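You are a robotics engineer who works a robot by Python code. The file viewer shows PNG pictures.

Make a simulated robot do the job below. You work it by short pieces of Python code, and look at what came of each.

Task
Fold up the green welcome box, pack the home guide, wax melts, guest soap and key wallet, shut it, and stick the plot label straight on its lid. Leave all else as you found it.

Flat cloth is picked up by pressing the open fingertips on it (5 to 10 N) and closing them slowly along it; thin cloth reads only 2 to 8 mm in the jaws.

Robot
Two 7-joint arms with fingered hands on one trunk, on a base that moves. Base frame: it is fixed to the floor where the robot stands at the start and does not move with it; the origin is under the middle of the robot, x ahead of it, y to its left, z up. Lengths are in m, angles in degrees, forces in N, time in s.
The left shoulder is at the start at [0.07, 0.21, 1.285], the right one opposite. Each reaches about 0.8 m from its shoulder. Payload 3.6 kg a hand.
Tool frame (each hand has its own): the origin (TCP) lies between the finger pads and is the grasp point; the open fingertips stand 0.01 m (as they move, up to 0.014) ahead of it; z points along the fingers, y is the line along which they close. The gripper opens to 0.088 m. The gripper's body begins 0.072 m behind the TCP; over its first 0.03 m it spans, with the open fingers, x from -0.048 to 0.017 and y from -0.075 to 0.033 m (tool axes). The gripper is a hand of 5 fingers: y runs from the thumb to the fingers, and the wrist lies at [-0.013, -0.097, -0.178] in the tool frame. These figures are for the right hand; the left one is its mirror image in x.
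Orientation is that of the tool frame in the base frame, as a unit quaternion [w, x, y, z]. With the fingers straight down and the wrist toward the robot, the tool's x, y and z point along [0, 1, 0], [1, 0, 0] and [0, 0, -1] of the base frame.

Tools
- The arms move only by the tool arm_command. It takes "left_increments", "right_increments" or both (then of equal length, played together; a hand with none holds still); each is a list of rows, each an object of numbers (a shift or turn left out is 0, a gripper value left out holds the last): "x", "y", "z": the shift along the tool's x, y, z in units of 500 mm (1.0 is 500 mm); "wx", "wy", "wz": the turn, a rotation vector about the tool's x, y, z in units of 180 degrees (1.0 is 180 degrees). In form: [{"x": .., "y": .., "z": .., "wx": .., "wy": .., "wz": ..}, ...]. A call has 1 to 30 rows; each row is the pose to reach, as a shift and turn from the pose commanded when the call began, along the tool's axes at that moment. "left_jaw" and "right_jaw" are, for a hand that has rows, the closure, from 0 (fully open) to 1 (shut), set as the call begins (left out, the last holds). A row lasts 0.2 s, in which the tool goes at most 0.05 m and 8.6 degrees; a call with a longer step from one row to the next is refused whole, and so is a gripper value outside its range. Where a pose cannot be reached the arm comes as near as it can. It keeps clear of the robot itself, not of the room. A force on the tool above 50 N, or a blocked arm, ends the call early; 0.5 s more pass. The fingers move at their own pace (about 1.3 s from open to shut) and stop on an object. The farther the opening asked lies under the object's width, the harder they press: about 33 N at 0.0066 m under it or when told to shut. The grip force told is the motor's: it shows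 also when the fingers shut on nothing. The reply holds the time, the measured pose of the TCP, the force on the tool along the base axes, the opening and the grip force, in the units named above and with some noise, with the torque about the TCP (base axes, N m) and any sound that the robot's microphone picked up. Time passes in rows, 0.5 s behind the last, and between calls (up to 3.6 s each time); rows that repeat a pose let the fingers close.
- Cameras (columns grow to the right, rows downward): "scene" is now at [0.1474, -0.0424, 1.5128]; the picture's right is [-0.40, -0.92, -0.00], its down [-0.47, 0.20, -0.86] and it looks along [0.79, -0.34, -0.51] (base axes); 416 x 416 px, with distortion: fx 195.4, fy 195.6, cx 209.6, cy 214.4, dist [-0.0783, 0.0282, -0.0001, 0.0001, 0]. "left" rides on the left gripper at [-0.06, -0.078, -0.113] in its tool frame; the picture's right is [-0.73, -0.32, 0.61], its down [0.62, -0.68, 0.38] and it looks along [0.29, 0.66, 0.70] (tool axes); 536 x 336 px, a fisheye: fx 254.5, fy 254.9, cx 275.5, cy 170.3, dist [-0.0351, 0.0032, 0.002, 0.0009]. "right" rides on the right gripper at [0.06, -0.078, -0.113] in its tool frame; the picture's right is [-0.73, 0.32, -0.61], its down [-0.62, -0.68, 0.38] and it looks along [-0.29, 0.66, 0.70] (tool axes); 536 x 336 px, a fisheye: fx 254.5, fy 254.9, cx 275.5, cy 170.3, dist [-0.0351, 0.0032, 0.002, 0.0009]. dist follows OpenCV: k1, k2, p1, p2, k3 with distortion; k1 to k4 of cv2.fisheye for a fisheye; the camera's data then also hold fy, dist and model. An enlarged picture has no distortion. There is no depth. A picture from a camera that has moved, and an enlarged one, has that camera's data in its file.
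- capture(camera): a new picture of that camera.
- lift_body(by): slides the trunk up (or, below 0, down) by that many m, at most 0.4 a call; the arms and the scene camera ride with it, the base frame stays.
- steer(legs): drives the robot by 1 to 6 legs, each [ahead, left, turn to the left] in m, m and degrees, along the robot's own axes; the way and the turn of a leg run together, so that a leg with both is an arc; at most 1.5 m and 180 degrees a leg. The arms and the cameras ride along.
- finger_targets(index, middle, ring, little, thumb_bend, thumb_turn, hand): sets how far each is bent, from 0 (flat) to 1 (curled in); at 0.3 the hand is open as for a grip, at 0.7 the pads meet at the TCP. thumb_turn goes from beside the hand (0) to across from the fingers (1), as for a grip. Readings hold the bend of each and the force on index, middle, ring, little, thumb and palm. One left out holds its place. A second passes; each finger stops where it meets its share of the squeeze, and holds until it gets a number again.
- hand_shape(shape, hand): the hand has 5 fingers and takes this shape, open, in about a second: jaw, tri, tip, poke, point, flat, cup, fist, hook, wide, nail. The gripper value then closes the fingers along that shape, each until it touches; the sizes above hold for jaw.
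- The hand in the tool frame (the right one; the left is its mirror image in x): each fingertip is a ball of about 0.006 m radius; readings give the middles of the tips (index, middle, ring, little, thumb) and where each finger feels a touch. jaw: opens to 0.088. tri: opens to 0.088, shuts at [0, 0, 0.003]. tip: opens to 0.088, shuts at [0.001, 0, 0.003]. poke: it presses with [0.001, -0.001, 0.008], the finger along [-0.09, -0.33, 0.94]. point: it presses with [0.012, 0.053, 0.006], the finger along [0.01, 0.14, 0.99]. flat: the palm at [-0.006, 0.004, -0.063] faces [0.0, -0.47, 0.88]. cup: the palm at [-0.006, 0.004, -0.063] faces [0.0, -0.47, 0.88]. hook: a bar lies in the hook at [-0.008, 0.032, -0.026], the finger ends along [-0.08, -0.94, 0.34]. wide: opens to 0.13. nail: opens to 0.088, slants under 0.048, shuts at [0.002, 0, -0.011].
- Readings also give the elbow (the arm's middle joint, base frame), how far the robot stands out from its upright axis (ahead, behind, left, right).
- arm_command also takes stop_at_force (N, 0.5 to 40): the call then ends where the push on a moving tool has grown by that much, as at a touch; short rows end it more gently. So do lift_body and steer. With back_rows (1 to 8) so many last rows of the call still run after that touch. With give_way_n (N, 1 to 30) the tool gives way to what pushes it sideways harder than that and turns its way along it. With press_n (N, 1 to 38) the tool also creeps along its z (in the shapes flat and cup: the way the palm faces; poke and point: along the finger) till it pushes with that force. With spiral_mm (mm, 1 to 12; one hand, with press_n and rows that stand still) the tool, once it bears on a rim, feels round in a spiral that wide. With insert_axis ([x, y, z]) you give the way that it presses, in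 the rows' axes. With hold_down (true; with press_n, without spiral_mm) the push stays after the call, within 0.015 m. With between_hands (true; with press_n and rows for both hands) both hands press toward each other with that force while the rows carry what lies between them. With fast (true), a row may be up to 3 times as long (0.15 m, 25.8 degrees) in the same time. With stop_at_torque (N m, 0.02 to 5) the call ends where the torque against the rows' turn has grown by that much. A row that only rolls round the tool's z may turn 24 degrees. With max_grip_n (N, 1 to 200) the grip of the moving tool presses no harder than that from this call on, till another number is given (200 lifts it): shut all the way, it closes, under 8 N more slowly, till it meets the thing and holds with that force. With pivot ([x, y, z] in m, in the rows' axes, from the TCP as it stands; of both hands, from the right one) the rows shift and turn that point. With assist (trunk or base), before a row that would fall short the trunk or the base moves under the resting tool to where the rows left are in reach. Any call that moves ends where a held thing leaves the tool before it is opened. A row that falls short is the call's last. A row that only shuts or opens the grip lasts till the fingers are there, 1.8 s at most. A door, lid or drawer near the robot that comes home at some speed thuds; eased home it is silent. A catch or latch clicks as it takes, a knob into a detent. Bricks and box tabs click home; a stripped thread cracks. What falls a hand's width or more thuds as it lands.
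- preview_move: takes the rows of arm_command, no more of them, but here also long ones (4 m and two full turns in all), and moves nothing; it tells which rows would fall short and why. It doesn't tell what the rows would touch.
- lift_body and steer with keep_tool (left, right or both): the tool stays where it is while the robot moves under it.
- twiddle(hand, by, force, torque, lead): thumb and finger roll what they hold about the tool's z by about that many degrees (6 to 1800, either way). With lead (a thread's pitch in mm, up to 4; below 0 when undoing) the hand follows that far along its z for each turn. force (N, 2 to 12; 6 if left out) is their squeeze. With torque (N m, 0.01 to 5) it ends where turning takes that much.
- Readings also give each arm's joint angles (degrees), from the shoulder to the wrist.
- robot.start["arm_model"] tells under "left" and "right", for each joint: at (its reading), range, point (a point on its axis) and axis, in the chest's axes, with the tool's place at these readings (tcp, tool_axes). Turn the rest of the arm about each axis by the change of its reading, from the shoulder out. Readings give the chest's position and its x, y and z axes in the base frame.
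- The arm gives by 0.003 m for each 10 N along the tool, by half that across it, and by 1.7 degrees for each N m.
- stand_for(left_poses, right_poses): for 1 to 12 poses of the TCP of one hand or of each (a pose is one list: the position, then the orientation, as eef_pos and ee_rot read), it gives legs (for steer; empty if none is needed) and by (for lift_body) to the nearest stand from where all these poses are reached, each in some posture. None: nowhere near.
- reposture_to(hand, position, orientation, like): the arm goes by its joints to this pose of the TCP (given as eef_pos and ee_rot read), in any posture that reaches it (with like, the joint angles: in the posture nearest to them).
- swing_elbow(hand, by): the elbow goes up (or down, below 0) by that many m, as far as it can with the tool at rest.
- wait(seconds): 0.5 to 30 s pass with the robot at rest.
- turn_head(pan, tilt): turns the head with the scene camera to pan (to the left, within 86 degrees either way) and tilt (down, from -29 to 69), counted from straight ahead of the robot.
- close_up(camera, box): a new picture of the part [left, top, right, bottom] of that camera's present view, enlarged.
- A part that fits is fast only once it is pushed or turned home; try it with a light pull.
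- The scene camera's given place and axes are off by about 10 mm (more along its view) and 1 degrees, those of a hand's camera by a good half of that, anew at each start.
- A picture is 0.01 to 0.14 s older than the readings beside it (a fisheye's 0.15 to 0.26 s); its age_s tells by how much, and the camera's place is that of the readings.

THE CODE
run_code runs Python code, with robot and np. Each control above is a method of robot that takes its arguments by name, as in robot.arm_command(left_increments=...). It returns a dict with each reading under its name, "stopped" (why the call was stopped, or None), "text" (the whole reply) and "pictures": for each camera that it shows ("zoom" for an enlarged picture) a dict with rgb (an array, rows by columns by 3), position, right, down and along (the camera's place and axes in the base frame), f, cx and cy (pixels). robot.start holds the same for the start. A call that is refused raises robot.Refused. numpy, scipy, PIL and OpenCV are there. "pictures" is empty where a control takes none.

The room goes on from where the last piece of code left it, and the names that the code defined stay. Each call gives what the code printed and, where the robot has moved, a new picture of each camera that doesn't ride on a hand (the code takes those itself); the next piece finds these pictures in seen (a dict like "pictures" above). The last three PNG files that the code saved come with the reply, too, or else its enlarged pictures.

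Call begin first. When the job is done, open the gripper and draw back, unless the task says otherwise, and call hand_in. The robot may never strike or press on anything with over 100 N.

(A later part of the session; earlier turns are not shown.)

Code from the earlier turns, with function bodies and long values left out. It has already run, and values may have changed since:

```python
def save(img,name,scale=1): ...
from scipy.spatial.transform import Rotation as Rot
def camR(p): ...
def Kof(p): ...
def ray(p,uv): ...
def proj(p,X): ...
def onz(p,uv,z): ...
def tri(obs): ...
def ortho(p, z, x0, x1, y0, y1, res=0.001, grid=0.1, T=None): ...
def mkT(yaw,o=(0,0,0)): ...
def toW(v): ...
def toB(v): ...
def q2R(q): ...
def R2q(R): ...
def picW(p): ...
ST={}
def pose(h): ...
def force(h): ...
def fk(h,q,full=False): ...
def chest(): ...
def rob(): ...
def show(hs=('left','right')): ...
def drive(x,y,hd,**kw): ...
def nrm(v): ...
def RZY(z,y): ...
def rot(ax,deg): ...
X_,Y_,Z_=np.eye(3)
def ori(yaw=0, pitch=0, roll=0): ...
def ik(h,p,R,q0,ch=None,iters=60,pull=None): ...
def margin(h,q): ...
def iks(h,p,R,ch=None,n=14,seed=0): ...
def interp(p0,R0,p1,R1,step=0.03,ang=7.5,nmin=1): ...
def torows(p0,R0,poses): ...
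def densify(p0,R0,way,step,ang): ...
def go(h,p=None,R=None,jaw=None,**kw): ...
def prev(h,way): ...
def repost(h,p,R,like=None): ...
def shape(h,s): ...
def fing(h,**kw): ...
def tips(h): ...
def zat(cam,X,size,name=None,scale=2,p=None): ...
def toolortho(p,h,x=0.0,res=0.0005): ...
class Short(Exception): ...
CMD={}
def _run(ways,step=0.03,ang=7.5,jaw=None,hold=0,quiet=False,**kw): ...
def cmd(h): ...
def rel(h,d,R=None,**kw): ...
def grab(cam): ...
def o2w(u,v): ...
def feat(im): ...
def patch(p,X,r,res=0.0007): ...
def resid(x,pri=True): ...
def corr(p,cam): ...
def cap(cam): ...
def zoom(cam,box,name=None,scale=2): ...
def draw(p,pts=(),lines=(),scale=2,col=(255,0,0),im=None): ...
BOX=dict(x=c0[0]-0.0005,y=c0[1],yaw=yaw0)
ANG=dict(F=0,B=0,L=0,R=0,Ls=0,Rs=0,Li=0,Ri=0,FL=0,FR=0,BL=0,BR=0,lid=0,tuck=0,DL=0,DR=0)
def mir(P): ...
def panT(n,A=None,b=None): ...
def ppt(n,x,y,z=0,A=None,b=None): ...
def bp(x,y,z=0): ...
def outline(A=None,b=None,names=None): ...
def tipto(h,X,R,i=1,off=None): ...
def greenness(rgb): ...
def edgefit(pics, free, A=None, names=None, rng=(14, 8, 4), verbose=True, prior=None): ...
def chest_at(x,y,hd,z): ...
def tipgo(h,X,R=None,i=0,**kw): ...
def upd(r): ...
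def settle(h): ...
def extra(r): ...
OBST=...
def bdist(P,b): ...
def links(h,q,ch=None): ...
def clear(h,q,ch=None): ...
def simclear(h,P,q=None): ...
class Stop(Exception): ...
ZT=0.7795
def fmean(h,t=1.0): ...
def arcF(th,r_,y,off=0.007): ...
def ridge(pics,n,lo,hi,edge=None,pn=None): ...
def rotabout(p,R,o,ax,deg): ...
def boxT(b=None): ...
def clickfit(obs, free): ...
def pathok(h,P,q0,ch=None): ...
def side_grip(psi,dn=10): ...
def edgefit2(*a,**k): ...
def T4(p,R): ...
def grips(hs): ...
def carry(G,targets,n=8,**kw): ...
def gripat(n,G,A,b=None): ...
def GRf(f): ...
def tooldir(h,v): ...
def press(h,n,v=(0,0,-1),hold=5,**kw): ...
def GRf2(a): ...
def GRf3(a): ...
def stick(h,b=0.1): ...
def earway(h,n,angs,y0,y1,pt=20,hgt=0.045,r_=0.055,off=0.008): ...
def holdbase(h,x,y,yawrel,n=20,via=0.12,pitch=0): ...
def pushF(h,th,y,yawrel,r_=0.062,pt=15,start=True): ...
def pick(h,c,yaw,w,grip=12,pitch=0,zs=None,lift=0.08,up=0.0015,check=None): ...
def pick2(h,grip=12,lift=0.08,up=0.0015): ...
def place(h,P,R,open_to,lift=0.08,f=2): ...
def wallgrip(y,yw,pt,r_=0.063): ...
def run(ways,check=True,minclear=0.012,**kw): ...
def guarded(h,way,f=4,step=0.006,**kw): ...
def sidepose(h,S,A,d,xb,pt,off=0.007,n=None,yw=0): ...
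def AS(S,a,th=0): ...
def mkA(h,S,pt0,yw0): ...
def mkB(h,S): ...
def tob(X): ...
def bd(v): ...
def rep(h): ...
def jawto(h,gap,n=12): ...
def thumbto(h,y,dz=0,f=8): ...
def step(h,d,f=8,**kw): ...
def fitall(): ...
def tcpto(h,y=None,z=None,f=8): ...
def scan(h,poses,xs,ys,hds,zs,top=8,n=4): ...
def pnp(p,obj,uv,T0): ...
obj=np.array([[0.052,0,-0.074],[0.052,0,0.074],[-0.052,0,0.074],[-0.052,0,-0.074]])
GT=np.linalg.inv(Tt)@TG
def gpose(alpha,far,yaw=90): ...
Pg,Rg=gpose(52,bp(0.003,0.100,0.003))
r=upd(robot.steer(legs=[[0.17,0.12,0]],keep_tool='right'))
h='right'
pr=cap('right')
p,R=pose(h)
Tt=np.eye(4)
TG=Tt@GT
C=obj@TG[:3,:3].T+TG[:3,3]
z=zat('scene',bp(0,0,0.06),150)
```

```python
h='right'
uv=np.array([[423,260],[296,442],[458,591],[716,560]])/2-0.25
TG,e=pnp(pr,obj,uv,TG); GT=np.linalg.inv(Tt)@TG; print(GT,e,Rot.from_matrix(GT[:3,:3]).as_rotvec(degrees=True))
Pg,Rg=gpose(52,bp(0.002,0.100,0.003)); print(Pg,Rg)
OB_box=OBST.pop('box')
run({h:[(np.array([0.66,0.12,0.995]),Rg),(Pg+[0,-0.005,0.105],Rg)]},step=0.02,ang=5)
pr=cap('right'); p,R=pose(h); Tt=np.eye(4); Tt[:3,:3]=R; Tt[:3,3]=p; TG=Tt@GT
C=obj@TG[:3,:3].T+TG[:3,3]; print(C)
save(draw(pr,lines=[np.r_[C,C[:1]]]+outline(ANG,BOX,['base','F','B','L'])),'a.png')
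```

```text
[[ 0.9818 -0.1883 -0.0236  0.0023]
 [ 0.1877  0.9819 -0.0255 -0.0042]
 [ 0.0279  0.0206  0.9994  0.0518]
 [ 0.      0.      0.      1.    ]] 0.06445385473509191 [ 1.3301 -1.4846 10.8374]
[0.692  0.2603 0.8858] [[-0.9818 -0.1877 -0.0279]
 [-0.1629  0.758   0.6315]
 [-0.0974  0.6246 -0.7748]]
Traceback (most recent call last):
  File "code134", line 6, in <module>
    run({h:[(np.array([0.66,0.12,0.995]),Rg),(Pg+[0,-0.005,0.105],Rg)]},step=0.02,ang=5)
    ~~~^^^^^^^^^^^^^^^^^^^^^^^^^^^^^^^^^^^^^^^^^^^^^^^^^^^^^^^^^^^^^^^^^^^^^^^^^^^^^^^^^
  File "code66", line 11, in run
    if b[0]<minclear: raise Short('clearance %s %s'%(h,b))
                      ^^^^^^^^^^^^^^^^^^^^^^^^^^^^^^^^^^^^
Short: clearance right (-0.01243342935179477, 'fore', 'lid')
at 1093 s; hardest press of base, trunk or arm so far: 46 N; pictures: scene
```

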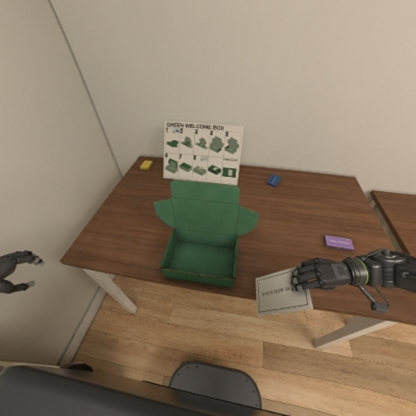

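```python
h='right'
Pg,Rg=gpose(52,bp(0.006,0.097,0.003),yaw=83); print(Pg,Rg)
run({h:[(np.array([0.65,0.12,0.995]),Rg),(Pg+[0,-0.005,0.10],Rg)]},step=0.03,ang=5)
guarded(h,[(Pg+[0,0,0.015],Rg)],f=3,step=0.008)
pr=cap('right'); p,R=pose(h); Tt=np.eye(4); Tt[:3,:3]=R; Tt[:3,3]=p; TG=Tt@GT
C=obj@TG[:3,:3].T+TG[:3,3]; print(C)
save(draw(pr,lines=[np.r_[C,C[:1]]]+outline(ANG,BOX,['base','F','B','L'])),'a.png')
z=zat('scene',bp(0,0,0.06),150,'b.png')
```

```text
[0.6868 0.2575 0.8858] [[-0.9944 -0.0939  0.0492]
 [-0.042   0.7753  0.6302]
 [-0.0974  0.6246 -0.7748]]
right at [0.6879 0.2559 0.9861] err [1.1 3.4 0.3] ang 0.2 F [-1.1 -0.3 -1.9] gap 0.0002 q [80, 16, -112, 77, 15, 29, 55] ff [13.1, 3.7, 2.0, 1.2, 20.5, 0.1] 
right at [0.6865 0.2586 0.8998] err [-0.4  1.1 -1. ] ang 0.2 F [-0.2 -0.3 -0.4] gap 0.0002 q [68, 10, -111, 61, 13, 36, 49] ff [13.3, 3.8, 2.1, 1.1, 20.6, 0.0] 
[[0.6299 0.2492 0.9151]
 [0.6412 0.3398 0.7987]
 [0.7444 0.3268 0.7986]
 [0.7331 0.2362 0.9151]]
at 1100 s; hardest press of base, trunk or arm so far: 46 N; pictures: scene, a.png, b.png
```

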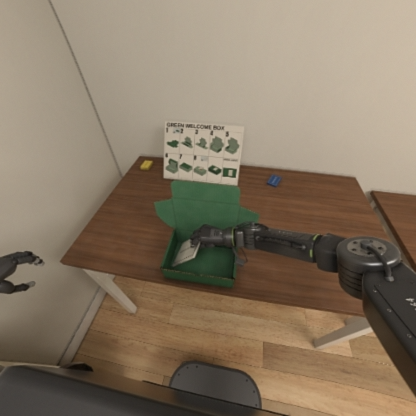

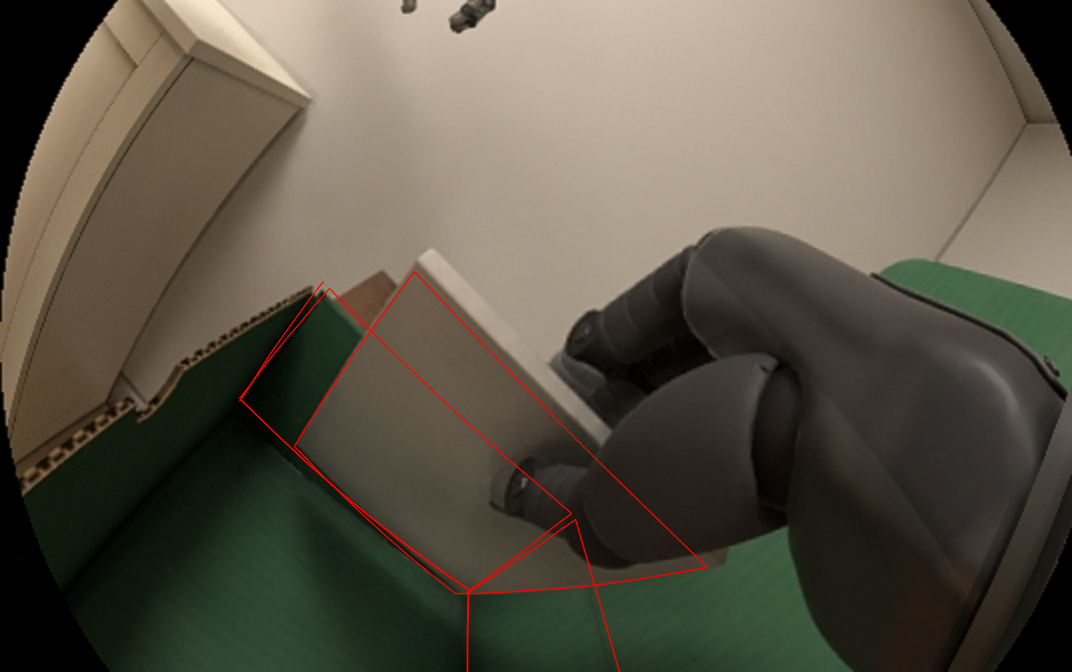

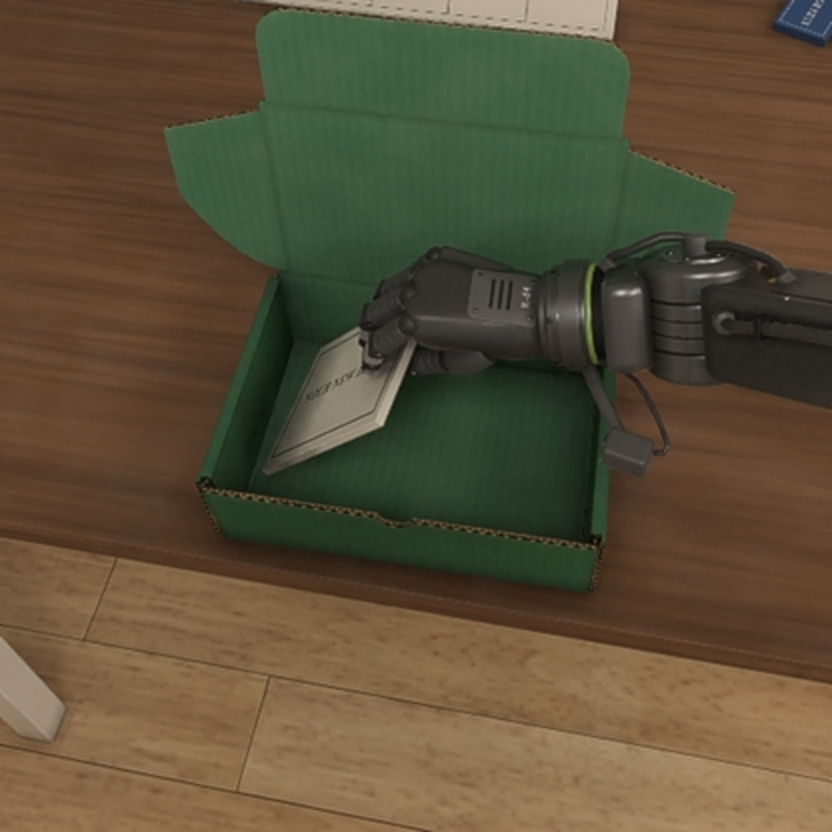

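```python
h='right'
rel(h,[0,0,-0.022],step=0.003,stop_at_force=1.5,minclear=0)
p,R=pose(h); Tt=np.eye(4); Tt[:3,:3]=R; Tt[:3,3]=p; TG=Tt@GT; C=obj@TG[:3,:3].T+TG[:3,3]; Ff=(C[1]+C[2])/2; print(Ff)
rel(h,[0,0,0],jaw=0.5,hold=4,minclear=0); print(ST.get('right_touch'))
th=np.array(ST['right_fingertips'][4]); print(th)
z=zat('scene',bp(0,0,0.06),150,'b.png')
```

```text
right at [0.6874 0.2593 0.8775] err [ 1.   0.7 -0.3] ang 0.0 F [ 0.4  0.5 -0.8] gap 0.0002 q [65, 8, -111, 55, 13, 39, 48] ff [13.7, 4.7, 1.1, 1.2, 20.9, 0.1] 
[0.6938 0.334  0.7763]
right at [0.6875 0.2591 0.8774] err [ 0.1 -0.2 -0.1] ang 0.0 F [ 1.  -0.5  0.3] gap 0.0442 q [65, 8, -111, 55, 13, 39, 48] ff [0.0, 0.0, 0.0, 0.1, 0.3, 0.0] 
None
[-0.0001 -0.0297  0.0029]
at 1104 s; hardest press of base, trunk or arm so far: 46 N; pictures: scene, b.png
```

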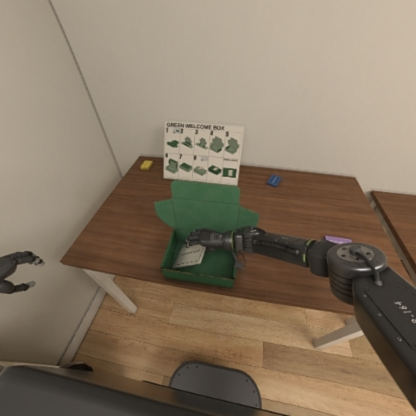

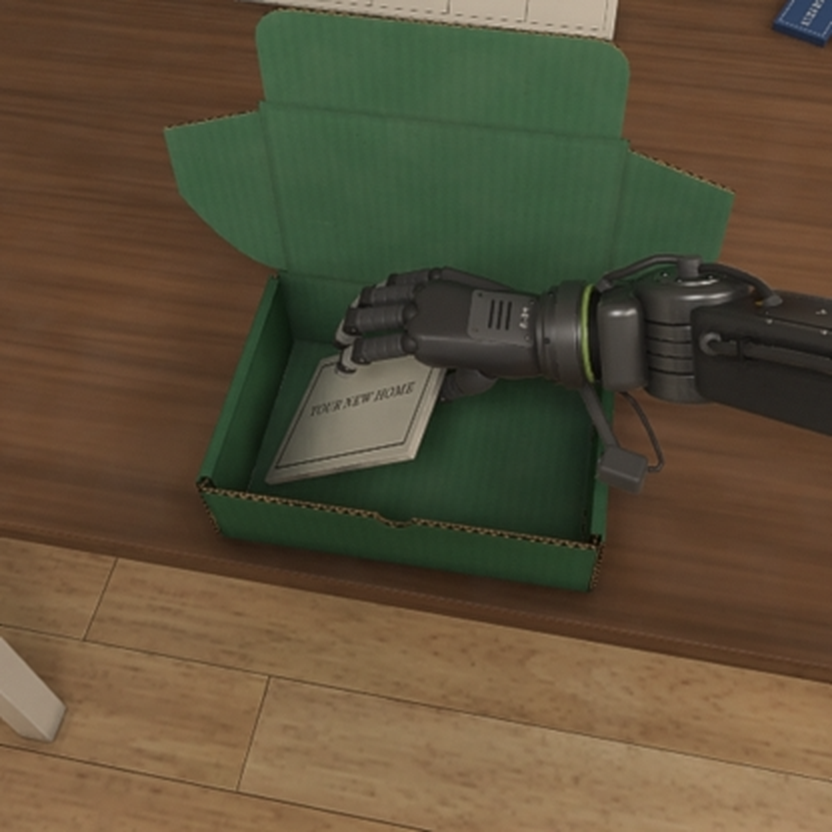

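```python
h='right'
F0=np.array([0.693,0.334,ZT+0.003]); u=-np.array([np.cos(np.radians(83)),np.sin(np.radians(83)),0])
way=[]
for al,s,pit in [(35,0.130,31),(25,0.137,22),(15,0.141,17),(9,0.143,15)]:
    a=np.radians(al); X=F0+u*(s*np.cos(a)+0.006*np.sin(a))+Z_*(s*np.sin(a)-0.006*np.cos(a))
    R=ori(83,pit); way.append((X-R@th,R))
print([w[0] for w in way])
guarded(h,way,f=4,step=0.006,ang=3,minclear=0.0)
rel(h,u*0.014,step=0.003,minclear=0,hold=1)
z=zat('scene',bp(0,0,0.06),150,'b.png'); pr=cap('right'); save(pr['rgb'],'a.png',2)
```

```text
[array([0.6824, 0.2487, 0.8699]), array([0.6807, 0.2345, 0.8488]), array([0.6795, 0.2246, 0.8247]), array([0.679 , 0.2206, 0.8094])]
right at [0.6807 0.2211 0.8107] err [1.7 0.5 1.3] ang 0.2 F [-0.9 -0.1 -0.3] gap 0.0445 q [74, 5, -130, 63, 15, 16, 64] ff [0.0, 0.0, 0.0, 0.0, 0.4, 0.0] 
right at [0.6767 0.2081 0.8101] err [-2.3  0.8 -0.6] ang 0.0 F [ 0.1 -0.6  0.4] gap 0.044 q [74, 8, -129, 65, 14, 16, 63] ff [0.0, 0.0, 0.0, 0.1, 0.0, 0.0]
at 1110 s; hardest press of base, trunk or arm so far: 46 N; pictures: scene, b.png, a.png
```

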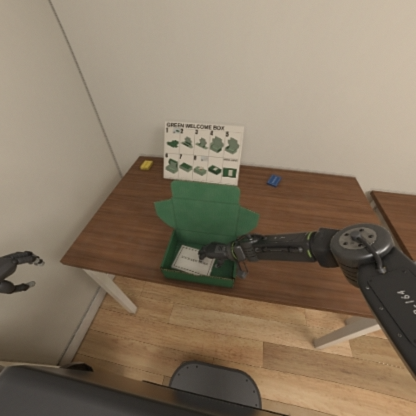

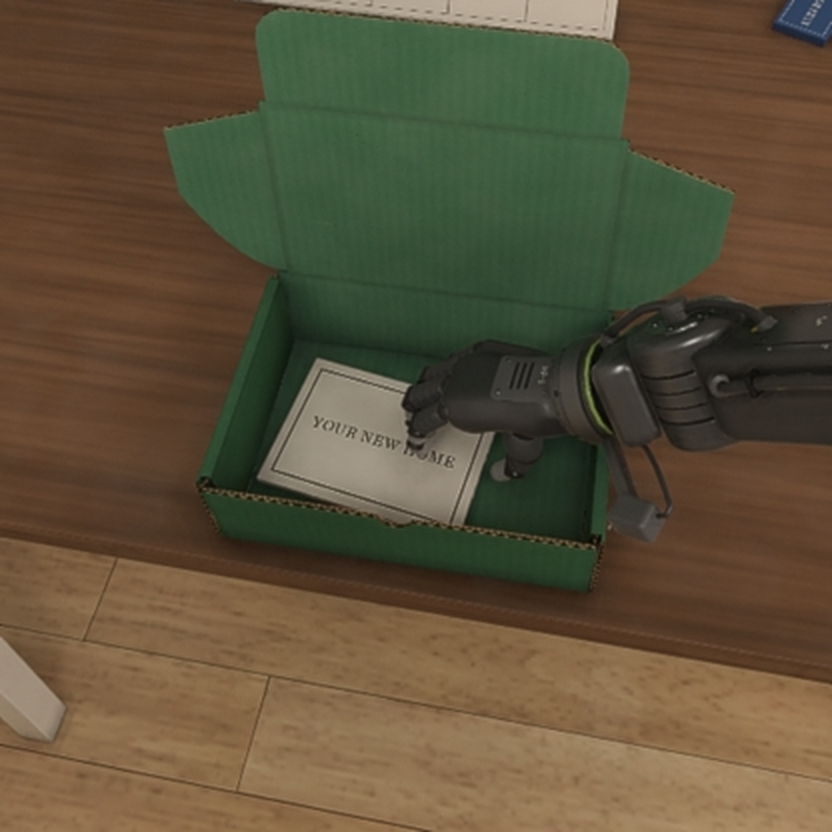

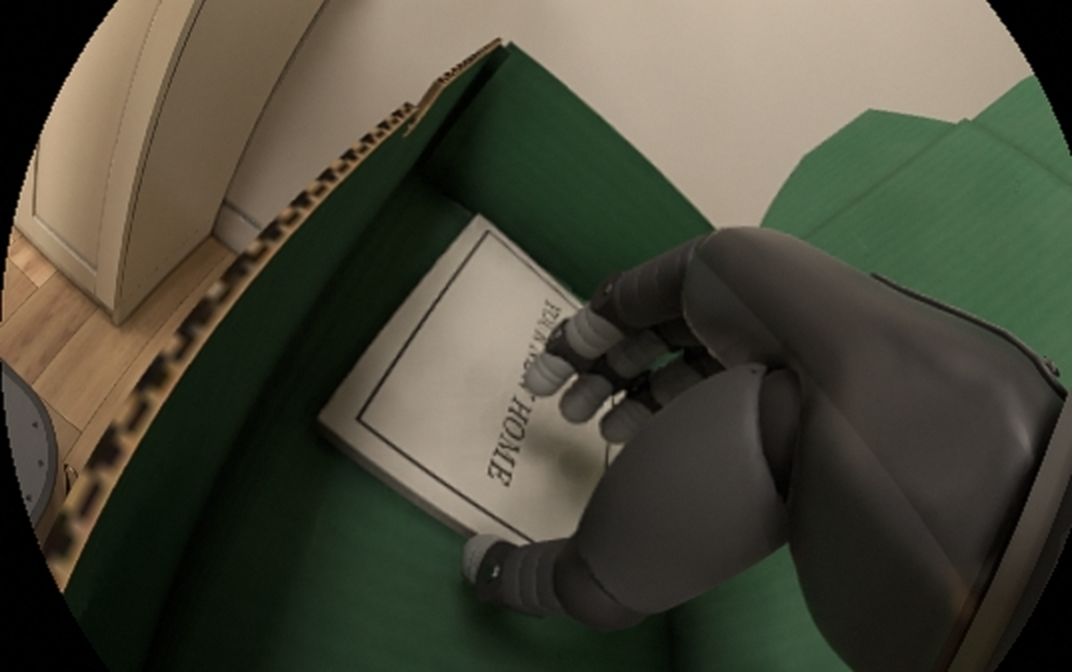

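```python
h='right'
rel(h,[0,0.004,0.02],step=0.007,minclear=0,quiet=True); rel(h,[-0.01,0,0.11],step=0.02,quiet=True,max_grip_n=200)
run({h:[(np.array([0.60,0.0,0.97]),ori(60,10)),(np.array([0.64,-0.2,0.95]),ori(20,5))]})
z=zat('scene',bp(0,0,0.03),120); im=ortho(z,ZT+0.008,0.58,0.8,0.09,0.38,res=0.0004,grid=0.02); save(im,'b.png')
scan(h,[(np.array([0.871,-0.313,0.79]),ori(0)),(np.array([0.871,-0.313,0.92]),ori(0)),(np.array([0.68,0.0,0.95]),ori(50)),(np.array([0.69,0.29,0.93]),ori(88)),(np.array([0.69,0.29,0.80]),ori(88))],[0.25,0.3,0.35],[0.0,0.05,0.12],[-15,0,15],[1.15,1.25],top=6)
```

```text
right at [ 0.6364 -0.2009  0.949 ] err [-3.6 -0.9 -1. ] ang 0.2 F [-0.2  0.1  0.9] gap 0.044 q [115, 83, -144, 121, 48, -26, 41] ff [0.1, 0.1, 0.1, 0.0, 0.0, 0.0] 
(9.6, (0.25, 0.12, 0, 1.15), 15, 0.016, [84, 53, -120, 61, 98, -21, 11])
(9.6, (0.25, 0.12, 15, 1.25), 10, 0.016, [40, 66, -76, 54, 93, -16, 0])
(9.6, (0.3, 0.12, 0, 1.25), 10, 0.016, [47, 54, -76, 59, 71, -23, 12])
(9.6, (0.35, 0.12, -15, 1.25), 11, 0.016, [44, 37, -59, 59, 58, -35, 3])
(8.8, (0.3, 0.12, -15, 1.15), 9, 0.016, [74, 40, -97, 60, 79, -32, 12])
(1.9, (0.25, 0.12, 15, 1.15), 2, 0.015, [101, 74, -144, 73, 95, -14, 18])
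at 1117 s; hardest press of base, trunk or arm so far: 46 N; pictures: scene, b.png
```

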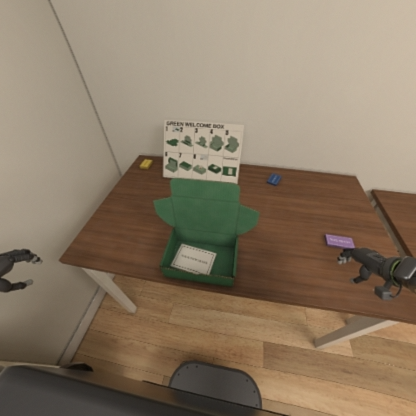

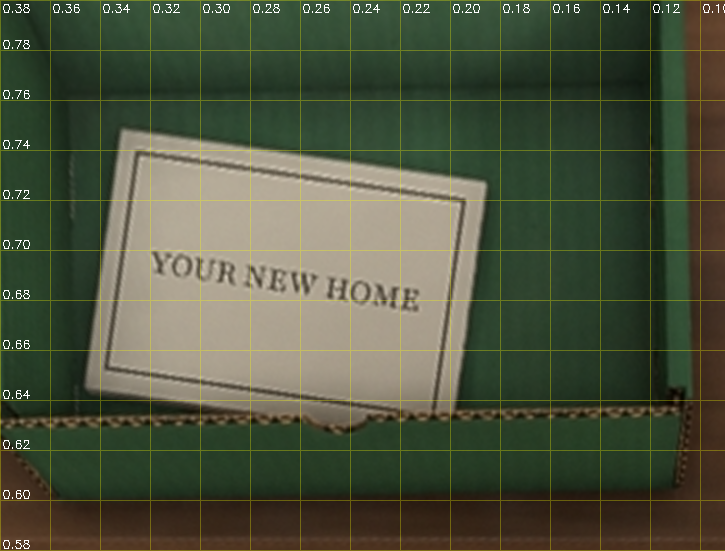

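```python
h='right'
r=upd(robot.steer(legs=[[0.14,-0.03,0]],keep_tool='right')); print(extra(r)); CMD.clear(); show((h,))
run({h:[(np.array([0.871,-0.308,0.86]),ori(0,0))]},jaw={h:0.15})
pr=cap('right'); im=ortho(pr,ZT+0.014,0.79,0.95,-0.42,-0.22,res=0.0003,grid=0.02); save(im,'b.png')
```

```text
['cut short: leg 1']
right p [ 0.6372 -0.2008  0.9476] z [ 0.08  0.03 -1.  ] y [0.94 0.34 0.09] F [-1.2  0.2 -0.6] gap 0.044 q [110.4, 108.2, -142.0, 141.6, 38.0, -37.4, 32.9] ff [0.0, 0.1, 0.0, 0.0, 0.0, 0.0]
t 1120.0 rob [ 0.3042  0.0924 -0.3   ] chest z 1.2515 stopped None
right at [ 0.871  -0.304   0.8608] err [-0.   4.   0.8] ang 0.3 F [-0.1 -0.6 -0.2] gap 0.0748 q [83, 59, -122, 80, 57, -20, 50] ff [0.0, 0.0, 0.0, 0.0, 0.0, 0.0]
at 1123 s; hardest press of base, trunk or arm so far: 46 N; pictures: scene, b.png
```

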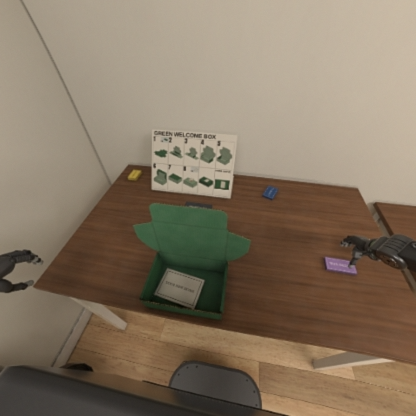

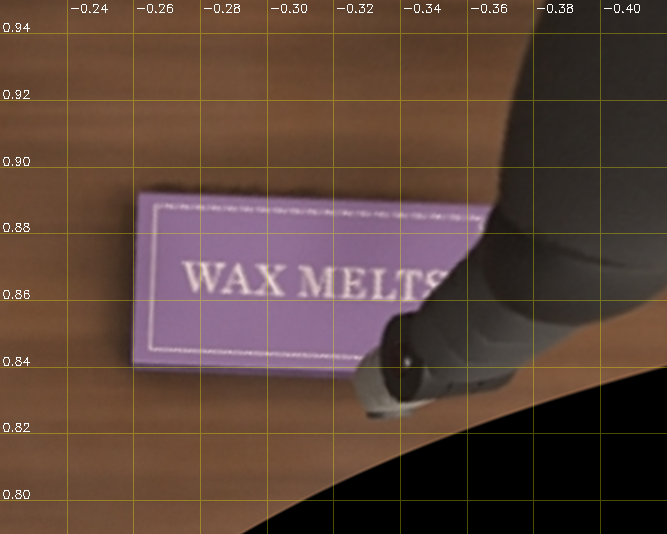

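```python
h='right'
pick(h,(0.867,-0.314),-2,0.05,grip=12,lift=0.06)
pr=cap('right'); save(pr['rgb'],'a.png',2)
```

```text
right at [ 0.8688 -0.3096  0.805 ] err [ 1.6 -0.6  1.5] ang 0.3 F [-0.1  0.2  0.6] gap 0.0721 q [72, 55, -117, 71, 49, -16, 59] ff [0.1, 0.0, 0.0, 0.1, 0.0, 0.0] 
  > ["stopped in row 7 (right hand): the force on the tool changed by as much as was asked; the commanded pose now lies on the row's line, as far along as the tool got"]
right at [ 0.8684 -0.3085  0.7911] err [-0.4  1.1 11.1] ang 0.1 F [ 0.7 -0.5  1. ] gap 0.0718 q [69, 53, -116, 68, 48, -15, 60] ff [0.0, 0.4, 0.0, 0.0, 0.1, 0.0] STOP
right at [ 0.8678 -0.3081  0.7912] err [-0.8 -0.9 -0.5] ang 0.1 F [ 0.2 -0.4  0.4] gap 0.0459 q [70, 53, -116, 68, 48, -14, 59] ff [6.4, 3.4, 2.4, 0.1, 12.0, 0.1] 
[[0.0068, 0.0249, 0.003], [-0.0086, 0.0256, 0.0025], [-0.0231, 0.0237, -0.0003], None, [0.0011, -0.0266, 0.0024]]
right at [ 0.8668 -0.31    0.8501] err [-0.7  0.3 -1.7] ang 0.0 F [-0.7  0.  -0.2] gap 0.0454 q [79, 60, -118, 79, 54, -21, 53] ff [6.2, 3.3, 2.5, 0.0, 11.9, 0.0]
at 1132 s; hardest press of base, trunk or arm so far: 46 N; pictures: scene, a.png
```

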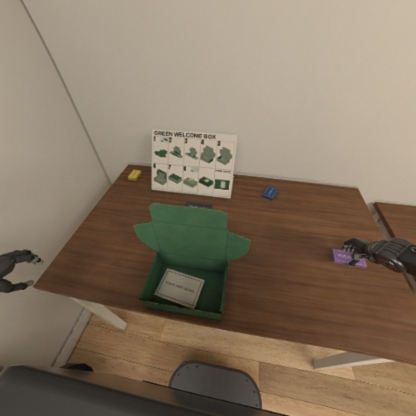

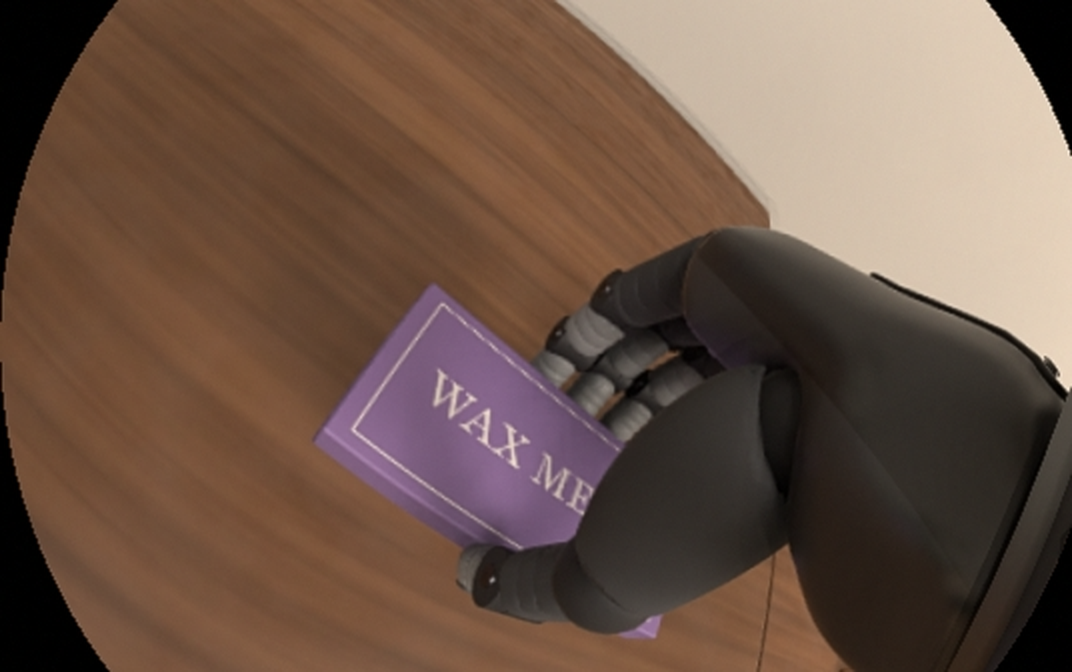

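```python
h='right'
R=ori(85); P=np.array([0.685,0.292,0.799])
run({h:[(np.array([0.80,-0.2,0.92]),ori(30)),(np.array([0.67,-0.02,0.92]),ori(70)),(np.array([0.67,0.2,0.91]),R),(P+[0,0,0.11],R)]},step=0.03)
guarded(h,[(P+[0,0,0.012],R)],f=3,step=0.01,minclear=0.005)
pr=cap('right'); save(pr['rgb'],'a.png',2)
rel(h,[0,0,-0.02],step=0.003,stop_at_force=2,minclear=0)
```

```text
right at [0.6881 0.2924 0.9147] err [3.1 0.4 5.7] ang 0.1 F [-0.1  0.1  0.2] gap 0.0454 q [81, -2, -111, 88, 73, -33, 13] ff [6.2, 3.5, 2.1, 0.0, 11.8, 0.1] 
right at [0.6858 0.2939 0.817 ] err [0.8 1.9 6. ] ang 0.1 F [ 0.4  0.1 -0.6] gap 0.0453 q [60, -2, -103, 74, 64, -35, -1] ff [6.2, 3.5, 1.9, 0.0, 11.7, 0.0] 
  > ["stopped in row 7 (right hand): the force on the tool changed by as much as was asked; the commanded pose now lies on the row's line, as far along as the tool got"]
right at [0.6884 0.2934 0.8009] err [ 2.5 -0.5  3.9] ang 0.2 F [0.1 0.3 1.1] gap 0.0447 q [51, -2, -93, 71, 59, -40, -10] ff [6.4, 3.7, 1.9, 0.1, 11.8, 0.1] STOP
at 1145 s; hardest press of base, trunk or arm so far: 46 N; pictures: scene, a.png
```

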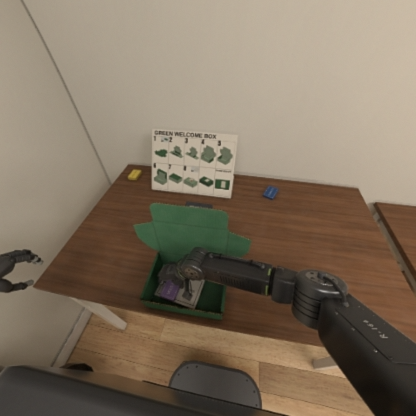

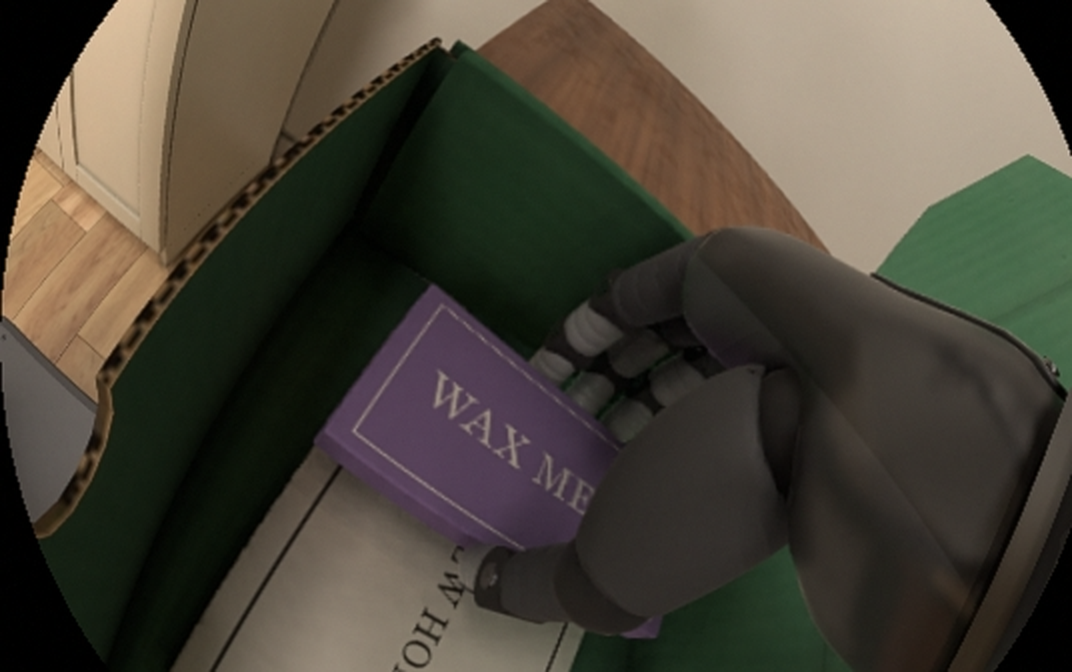

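```python
h='right'
rel(h,[0,0,0],jaw=0.30,hold=4,quiet=True,minclear=0)
rel(h,[0,0,0.02],step=0.008,quiet=True,minclear=0); rel(h,[-0.005,0,0.10],step=0.02,quiet=True,max_grip_n=200,minclear=0.005)
run({h:[(np.array([0.62,0.05,0.97]),ori(60,10)),(np.array([0.66,-0.22,1.0]),ori(20,20))]})
z=zat('scene',bp(0,0,0.03),120,'a.png')
z=zat('scene',np.array([1.265,0.72,0.79]),60); im=ortho(z,ZT+0.022,1.18,1.35,0.64,0.80,res=0.0003,grid=0.02); save(im,'b.png')
OBST['box']=OB_box
for yaw,pit in[(0,10),(0,20),(-90,0)]:
    print(yaw,pit); scan('left',[(np.array([1.265,0.72,0.792]),ori(yaw,pit)),(np.array([1.25,0.72,0.88]),ori(yaw,pit)),(np.array([0.9,0.62,0.92]),ori(yaw,pit))],[0.46,0.5],[0.3,0.33],[-45,-30,-15],[1.1,1.15,1.25],top=4)
```

```text
Traceback (most recent call last):
  File "code142", line 4, in <module>
    run({h:[(np.array([0.62,0.05,0.97]),ori(60,10)),(np.array([0.66,-0.22,1.0]),ori(20,20))]})
    ~~~^^^^^^^^^^^^^^^^^^^^^^^^^^^^^^^^^^^^^^^^^^^^^^^^^^^^^^^^^^^^^^^^^^^^^^^^^^^^^^^^^^^^^^^
  File "code66", line 8, in run
    if 'every row is in reach' not in t: raise Short(t.split('\n')[0])
                                         ^^^^^^^^^^^^^^^^^^^^^^^^^^^^^
Short: right hand would fall short: row 9, 10, 11, 12, 13, 14, 15, 16, 17, 18, 19 (row 9: joint 4 at its end (1 is at the shoulder); short by 0.004 m and 0.0 degrees; another posture of the arm reaches the last pose; with assist the robot looks for a place from which the rows are in reach)
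at 1150 s; hardest press of base, trunk or arm so far: 46 N; pictures: scene
```

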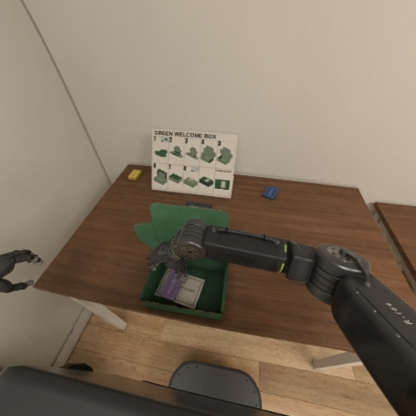

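```python
h='right'
run({h:[(np.array([0.68,0.05,0.94]),ori(70,5)),(np.array([0.74,-0.12,0.95]),ori(50,5)),(np.array([0.76,-0.33,1.0]),ori(20,10))]})
z=zat('scene',bp(0,0,0.03),120,'a.png')
z=zat('scene',np.array([1.265,0.72,0.79]),70); im=ortho(z,ZT+0.022,1.18,1.35,0.64,0.80,res=0.0003,grid=0.02); save(im,'b.png')
OBST['box']=OB_box
for yaw,pit in[(0,10),(0,20),(-90,0)]:
    print(yaw,pit); scan('left',[(np.array([1.265,0.72,0.792]),ori(yaw,pit)),(np.array([1.25,0.72,0.88]),ori(yaw,pit)),(np.array([1.05,0.68,0.92]),ori(yaw,pit))],[0.46,0.5],[0.3,0.33],[-45,-30,-15],[1.1,1.15,1.25],top=4)
```

```text
right at [ 0.7593 -0.3328  1.    ] err [-0.7 -2.8  0. ] ang 0.3 F [ 0.9  0.1 -0.9] gap 0.0606 q [54, 96, -75, 109, 98, -23, -15] ff [0.1, 0.0, 0.0, 0.0, 0.1, 0.0] 
0 10
(20.1, (0.5, 0.33, -30, 1.15), 22, 0.034, [50, 75, -83, 46, 118, -14, -15])
(18.5, (0.5, 0.33, -30, 1.1), 18, 0.032, [60, 81, -87, 54, 102, -19, 0])
(16.0, (0.5, 0.3, -30, 1.1), 16, 0.031, [48, 80, -71, 47, 114, -22, -16])
(1.0, (0.5, 0.33, -45, 1.1), 1, 0.005, [-65, 72, 46, 56, 104, -23, -11])
0 20
(22.5, (0.46, 0.33, -30, 1.1), 22, 0.038, [49, 74, -72, 43, 119, -11, -22])
(22.4, (0.5, 0.33, -15, 1.15), 22, 0.039, [40, 45, -24, 39, 65, -24, -17])
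(22.1, (0.5, 0.3, -15, 1.1), 24, 0.037, [43, 52, -29, 43, 70, -28, -15])
(19.9, (0.5, 0.33, -15, 1.1), 20, 0.041, [46, 57, -46, 51, 65, -23, 4])
-90 0
at 1156 s; hardest press of base, trunk or arm so far: 46 N; pictures: scene, a.png, b.png
```

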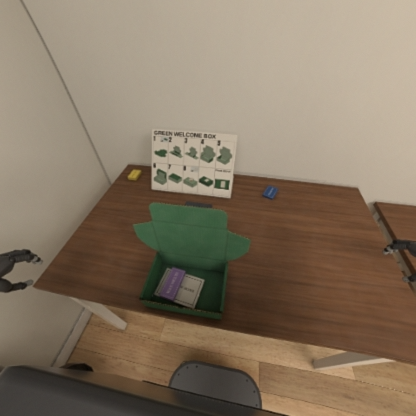

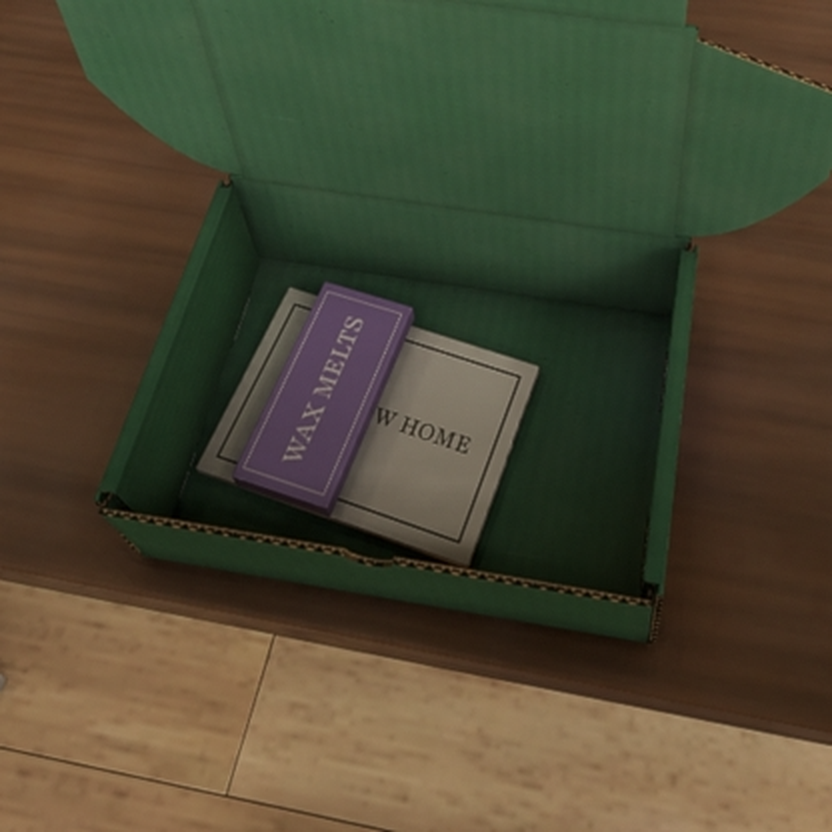

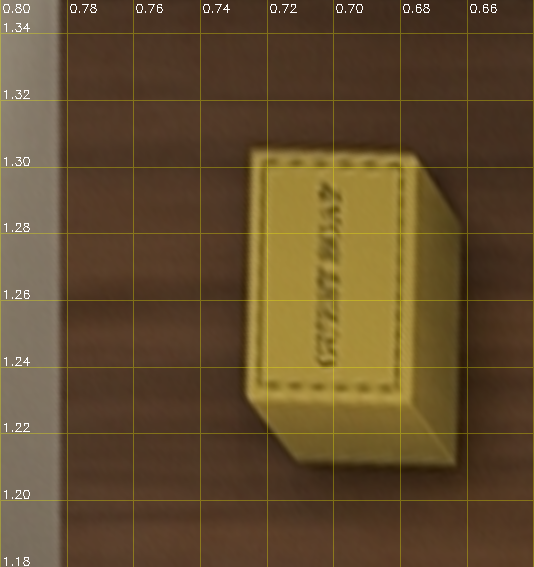

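```python
def chk(x,y,hd,z=None):
    ch=chest_at(x,y,hd,z or chest()[0][2]); return [(h,clear(h,np.array(ST[h+'_joint angles']),ch)) for h in('left','right')]
for s in[(0.4,0.19,0),(0.5,0.28,0),(0.5,0.28,-15),(0.5,0.28,-30),(0.5,0.32,-30)]: print(s,chk(*s))
print(chk(0.5,0.32,-30,1.14))
assert all(c[1][0]>0.03 for s in[(0.4,0.19,0),(0.5,0.28,0),(0.5,0.28,-15),(0.5,0.28,-30),(0.5,0.32,-30)] for c in chk(*s))
drive(0.495,0.28,-28); CMD.clear(); show()
```

```text
(0.4, 0.19, 0) [('left', (0.2622020078177658, 'palm', 'lid')), ('right', (0.23906367489280064, 'cam', 'lid'))]
(0.5, 0.28, 0) [('left', (0.2023086178064677, 'upper', 'lid')), ('right', (0.1538235236399428, 'cam', 'lid'))]
(0.5, 0.28, -15) [('left', (0.15895634099425288, 'upper', 'lid')), ('right', (0.22416279236498404, 'cam', 'lid'))]
(0.5, 0.28, -30) [('left', (0.1270332991010584, 'upper', 'lid')), ('right', (0.25951320399767286, 'palm', 'table'))]
(0.5, 0.32, -30) [('left', (0.133198968807726, 'upper', 'lid')), ('right', (0.25951320399767286, 'palm', 'table'))]
[('left', (0.06077159206000883, 'upper', 'lid')), ('right', (0.14721320399767282, 'palm', 'table'))]
drive [  0.4941   0.2797 -28.6   ] None
left p [0.9493 0.5796 1.0313] z [ 0.38 -0.2  -0.91] y [ 0.8  -0.42  0.42] F [ 0.   0.1 -0.1] gap 0.0358 q [78.7, 142.0, -110.6, 131.4, 154.5, -7.8, -80.4] ff [0.0, 0.1, 0.0, 0.0, 0.0, 0.1]
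right p [ 0.6881 -0.3101  0.999 ] z [ 0.17 -0.03 -0.99] y [ 0.97 -0.14  0.17] F [ 0.1  0.2 -0.4] gap 0.0606 q [54.4, 96.0, -74.8, 108.9, 97.7, -23.4, -14.5] ff [0.0, 0.0, 0.0, 0.0, 0.0, 0.0]
t 1159.5 rob [  0.4941   0.2797 -28.6   ] chest z 1.2528 stopped None
at 1160 s; hardest press of base, trunk or arm so far: 46 N; pictures: scene
```

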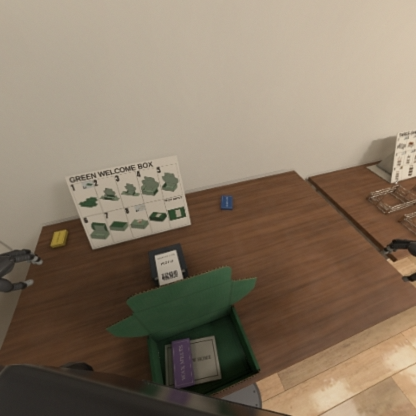

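```python
h='left'
drive(0.497,0.32,rob()[2]); CMD.clear()
run({h:[(np.array([1.05,0.68,1.03]),ori(-10,22)),(np.array([1.17,0.70,1.0]),ori(0,17))]},jaw={h:0},max_grip_n=200)
print(chk(*rob(),1.14))
upd(robot.lift_body(by=-0.11)); CMD.clear(); show((h,))
run({h:[(np.array([1.255,0.70,0.86]),ori(0,15))]},step=0.02,hold=1)
pl=cap('left'); save(pl['rgb'],'a.png',2)
im=ortho(pl,ZT+0.02,1.18,1.35,0.62,0.78,res=0.0003,grid=0.02); save(im,'b.png')
```

```text
drive [  0.4941   0.322  -28.6   ] None
left at [1.1701 0.6984 1.0009] err [ 0.1 -1.6  0.9] ang 0.4 F [ 0.1  0.3 -0.3] gap 0.0821 q [-3, 112, -48, 94, 152, 13, -26] ff [0.0, 0.0, 0.0, 0.0, 0.0, 0.0] 
[('left', (0.07118441666974848, 'upper', 'lid')), ('right', (0.14765811543097376, 'palm', 'table'))]
left p [1.1714 0.6971 0.8921] z [ 0.29 -0.   -0.96] y [0.96 0.   0.29] F [ 0.2 -0.4  0.2] gap 0.0821 q [-3.1, 112.8, -47.8, 93.7, 151.7, 13.4, -25.3] ff [0.0, 0.1, 0.0, 0.1, 0.1, 0.0]
t 1165.2 rob [  0.4941   0.322  -28.6   ] chest z 1.1421 stopped None
left at [1.2535 0.7003 0.8587] err [-1.5  0.3 -1.3] ang 0.2 F [-0.3  0.4 -0.2] gap 0.0821 q [-53, 106, 4, 66, 150, 0, -24] ff [0.1, 0.1, 0.0, 0.0, 0.1, 0.1]
at 1167 s; hardest press of base, trunk or arm so far: 46 N; pictures: scene, a.png, b.png
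```

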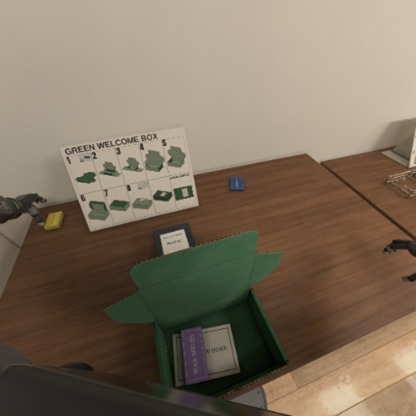

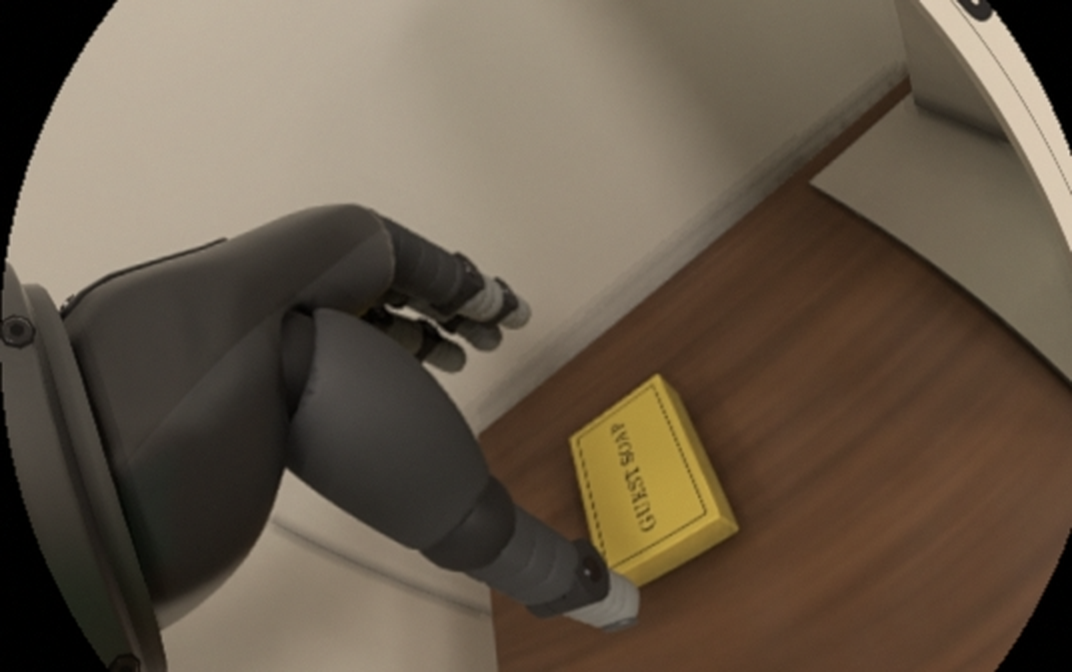

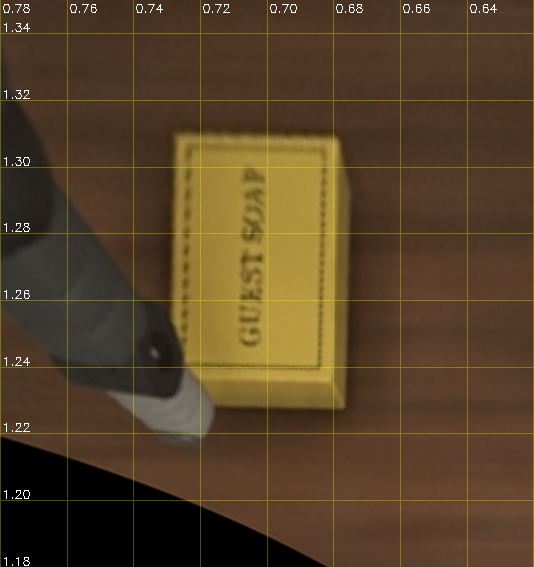

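```python
h='left'
shape(h,'wide'); rel(h,[0,0,0],jaw=0.22,hold=4,quiet=True); settle(h); print(ST['left_fingertips'])
R=ori(-1,2); P=np.array([1.274,0.699,0.825])
run({h:[(P+[0,0,0.03],R),(P,R)]},step=0.01,hold=1)
guarded(h,[(P+[0,0,-0.02],R)],f=2,step=0.005,hold=1)
pl=cap('left'); save(draw(pl,pts=tips(h)),'a.png'); print(tips(h))
im=ortho(pl,ZT+0.017,1.18,1.35,0.62,0.78,res=0.0003,grid=0.02); save(im,'b.png')
```

```text
[[-0.0046, 0.0561, -0.0006], [0.0092, 0.057, -0.0011], [0.0226, 0.0569, -0.0031], [0.0368, 0.0536, -0.0215], [-0.0003, -0.0574, -0.0016]]
Traceback (most recent call last):
  File "code146", line 4, in <module>
    run({h:[(P+[0,0,0.03],R),(P,R)]},step=0.01,hold=1)
    ~~~^^^^^^^^^^^^^^^^^^^^^^^^^^^^^^^^^^^^^^^^^^^^^^^
  File "code66", line 8, in run
    if 'every row is in reach' not in t: raise Short(t.split('\n')[0])
                                         ^^^^^^^^^^^^^^^^^^^^^^^^^^^^^
Short: left hand would fall short: row 2, 3, 4, 5 (row 2: joint 1, 5 at its end (1 is at the shoulder); short by 0.007 m and 4.0 degrees; another posture of the arm reaches the last pose; with assist the robot looks for a place from which the rows are in reach)
at 1170 s; hardest press of base, trunk or arm so far: 46 N; pictures: scene
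```

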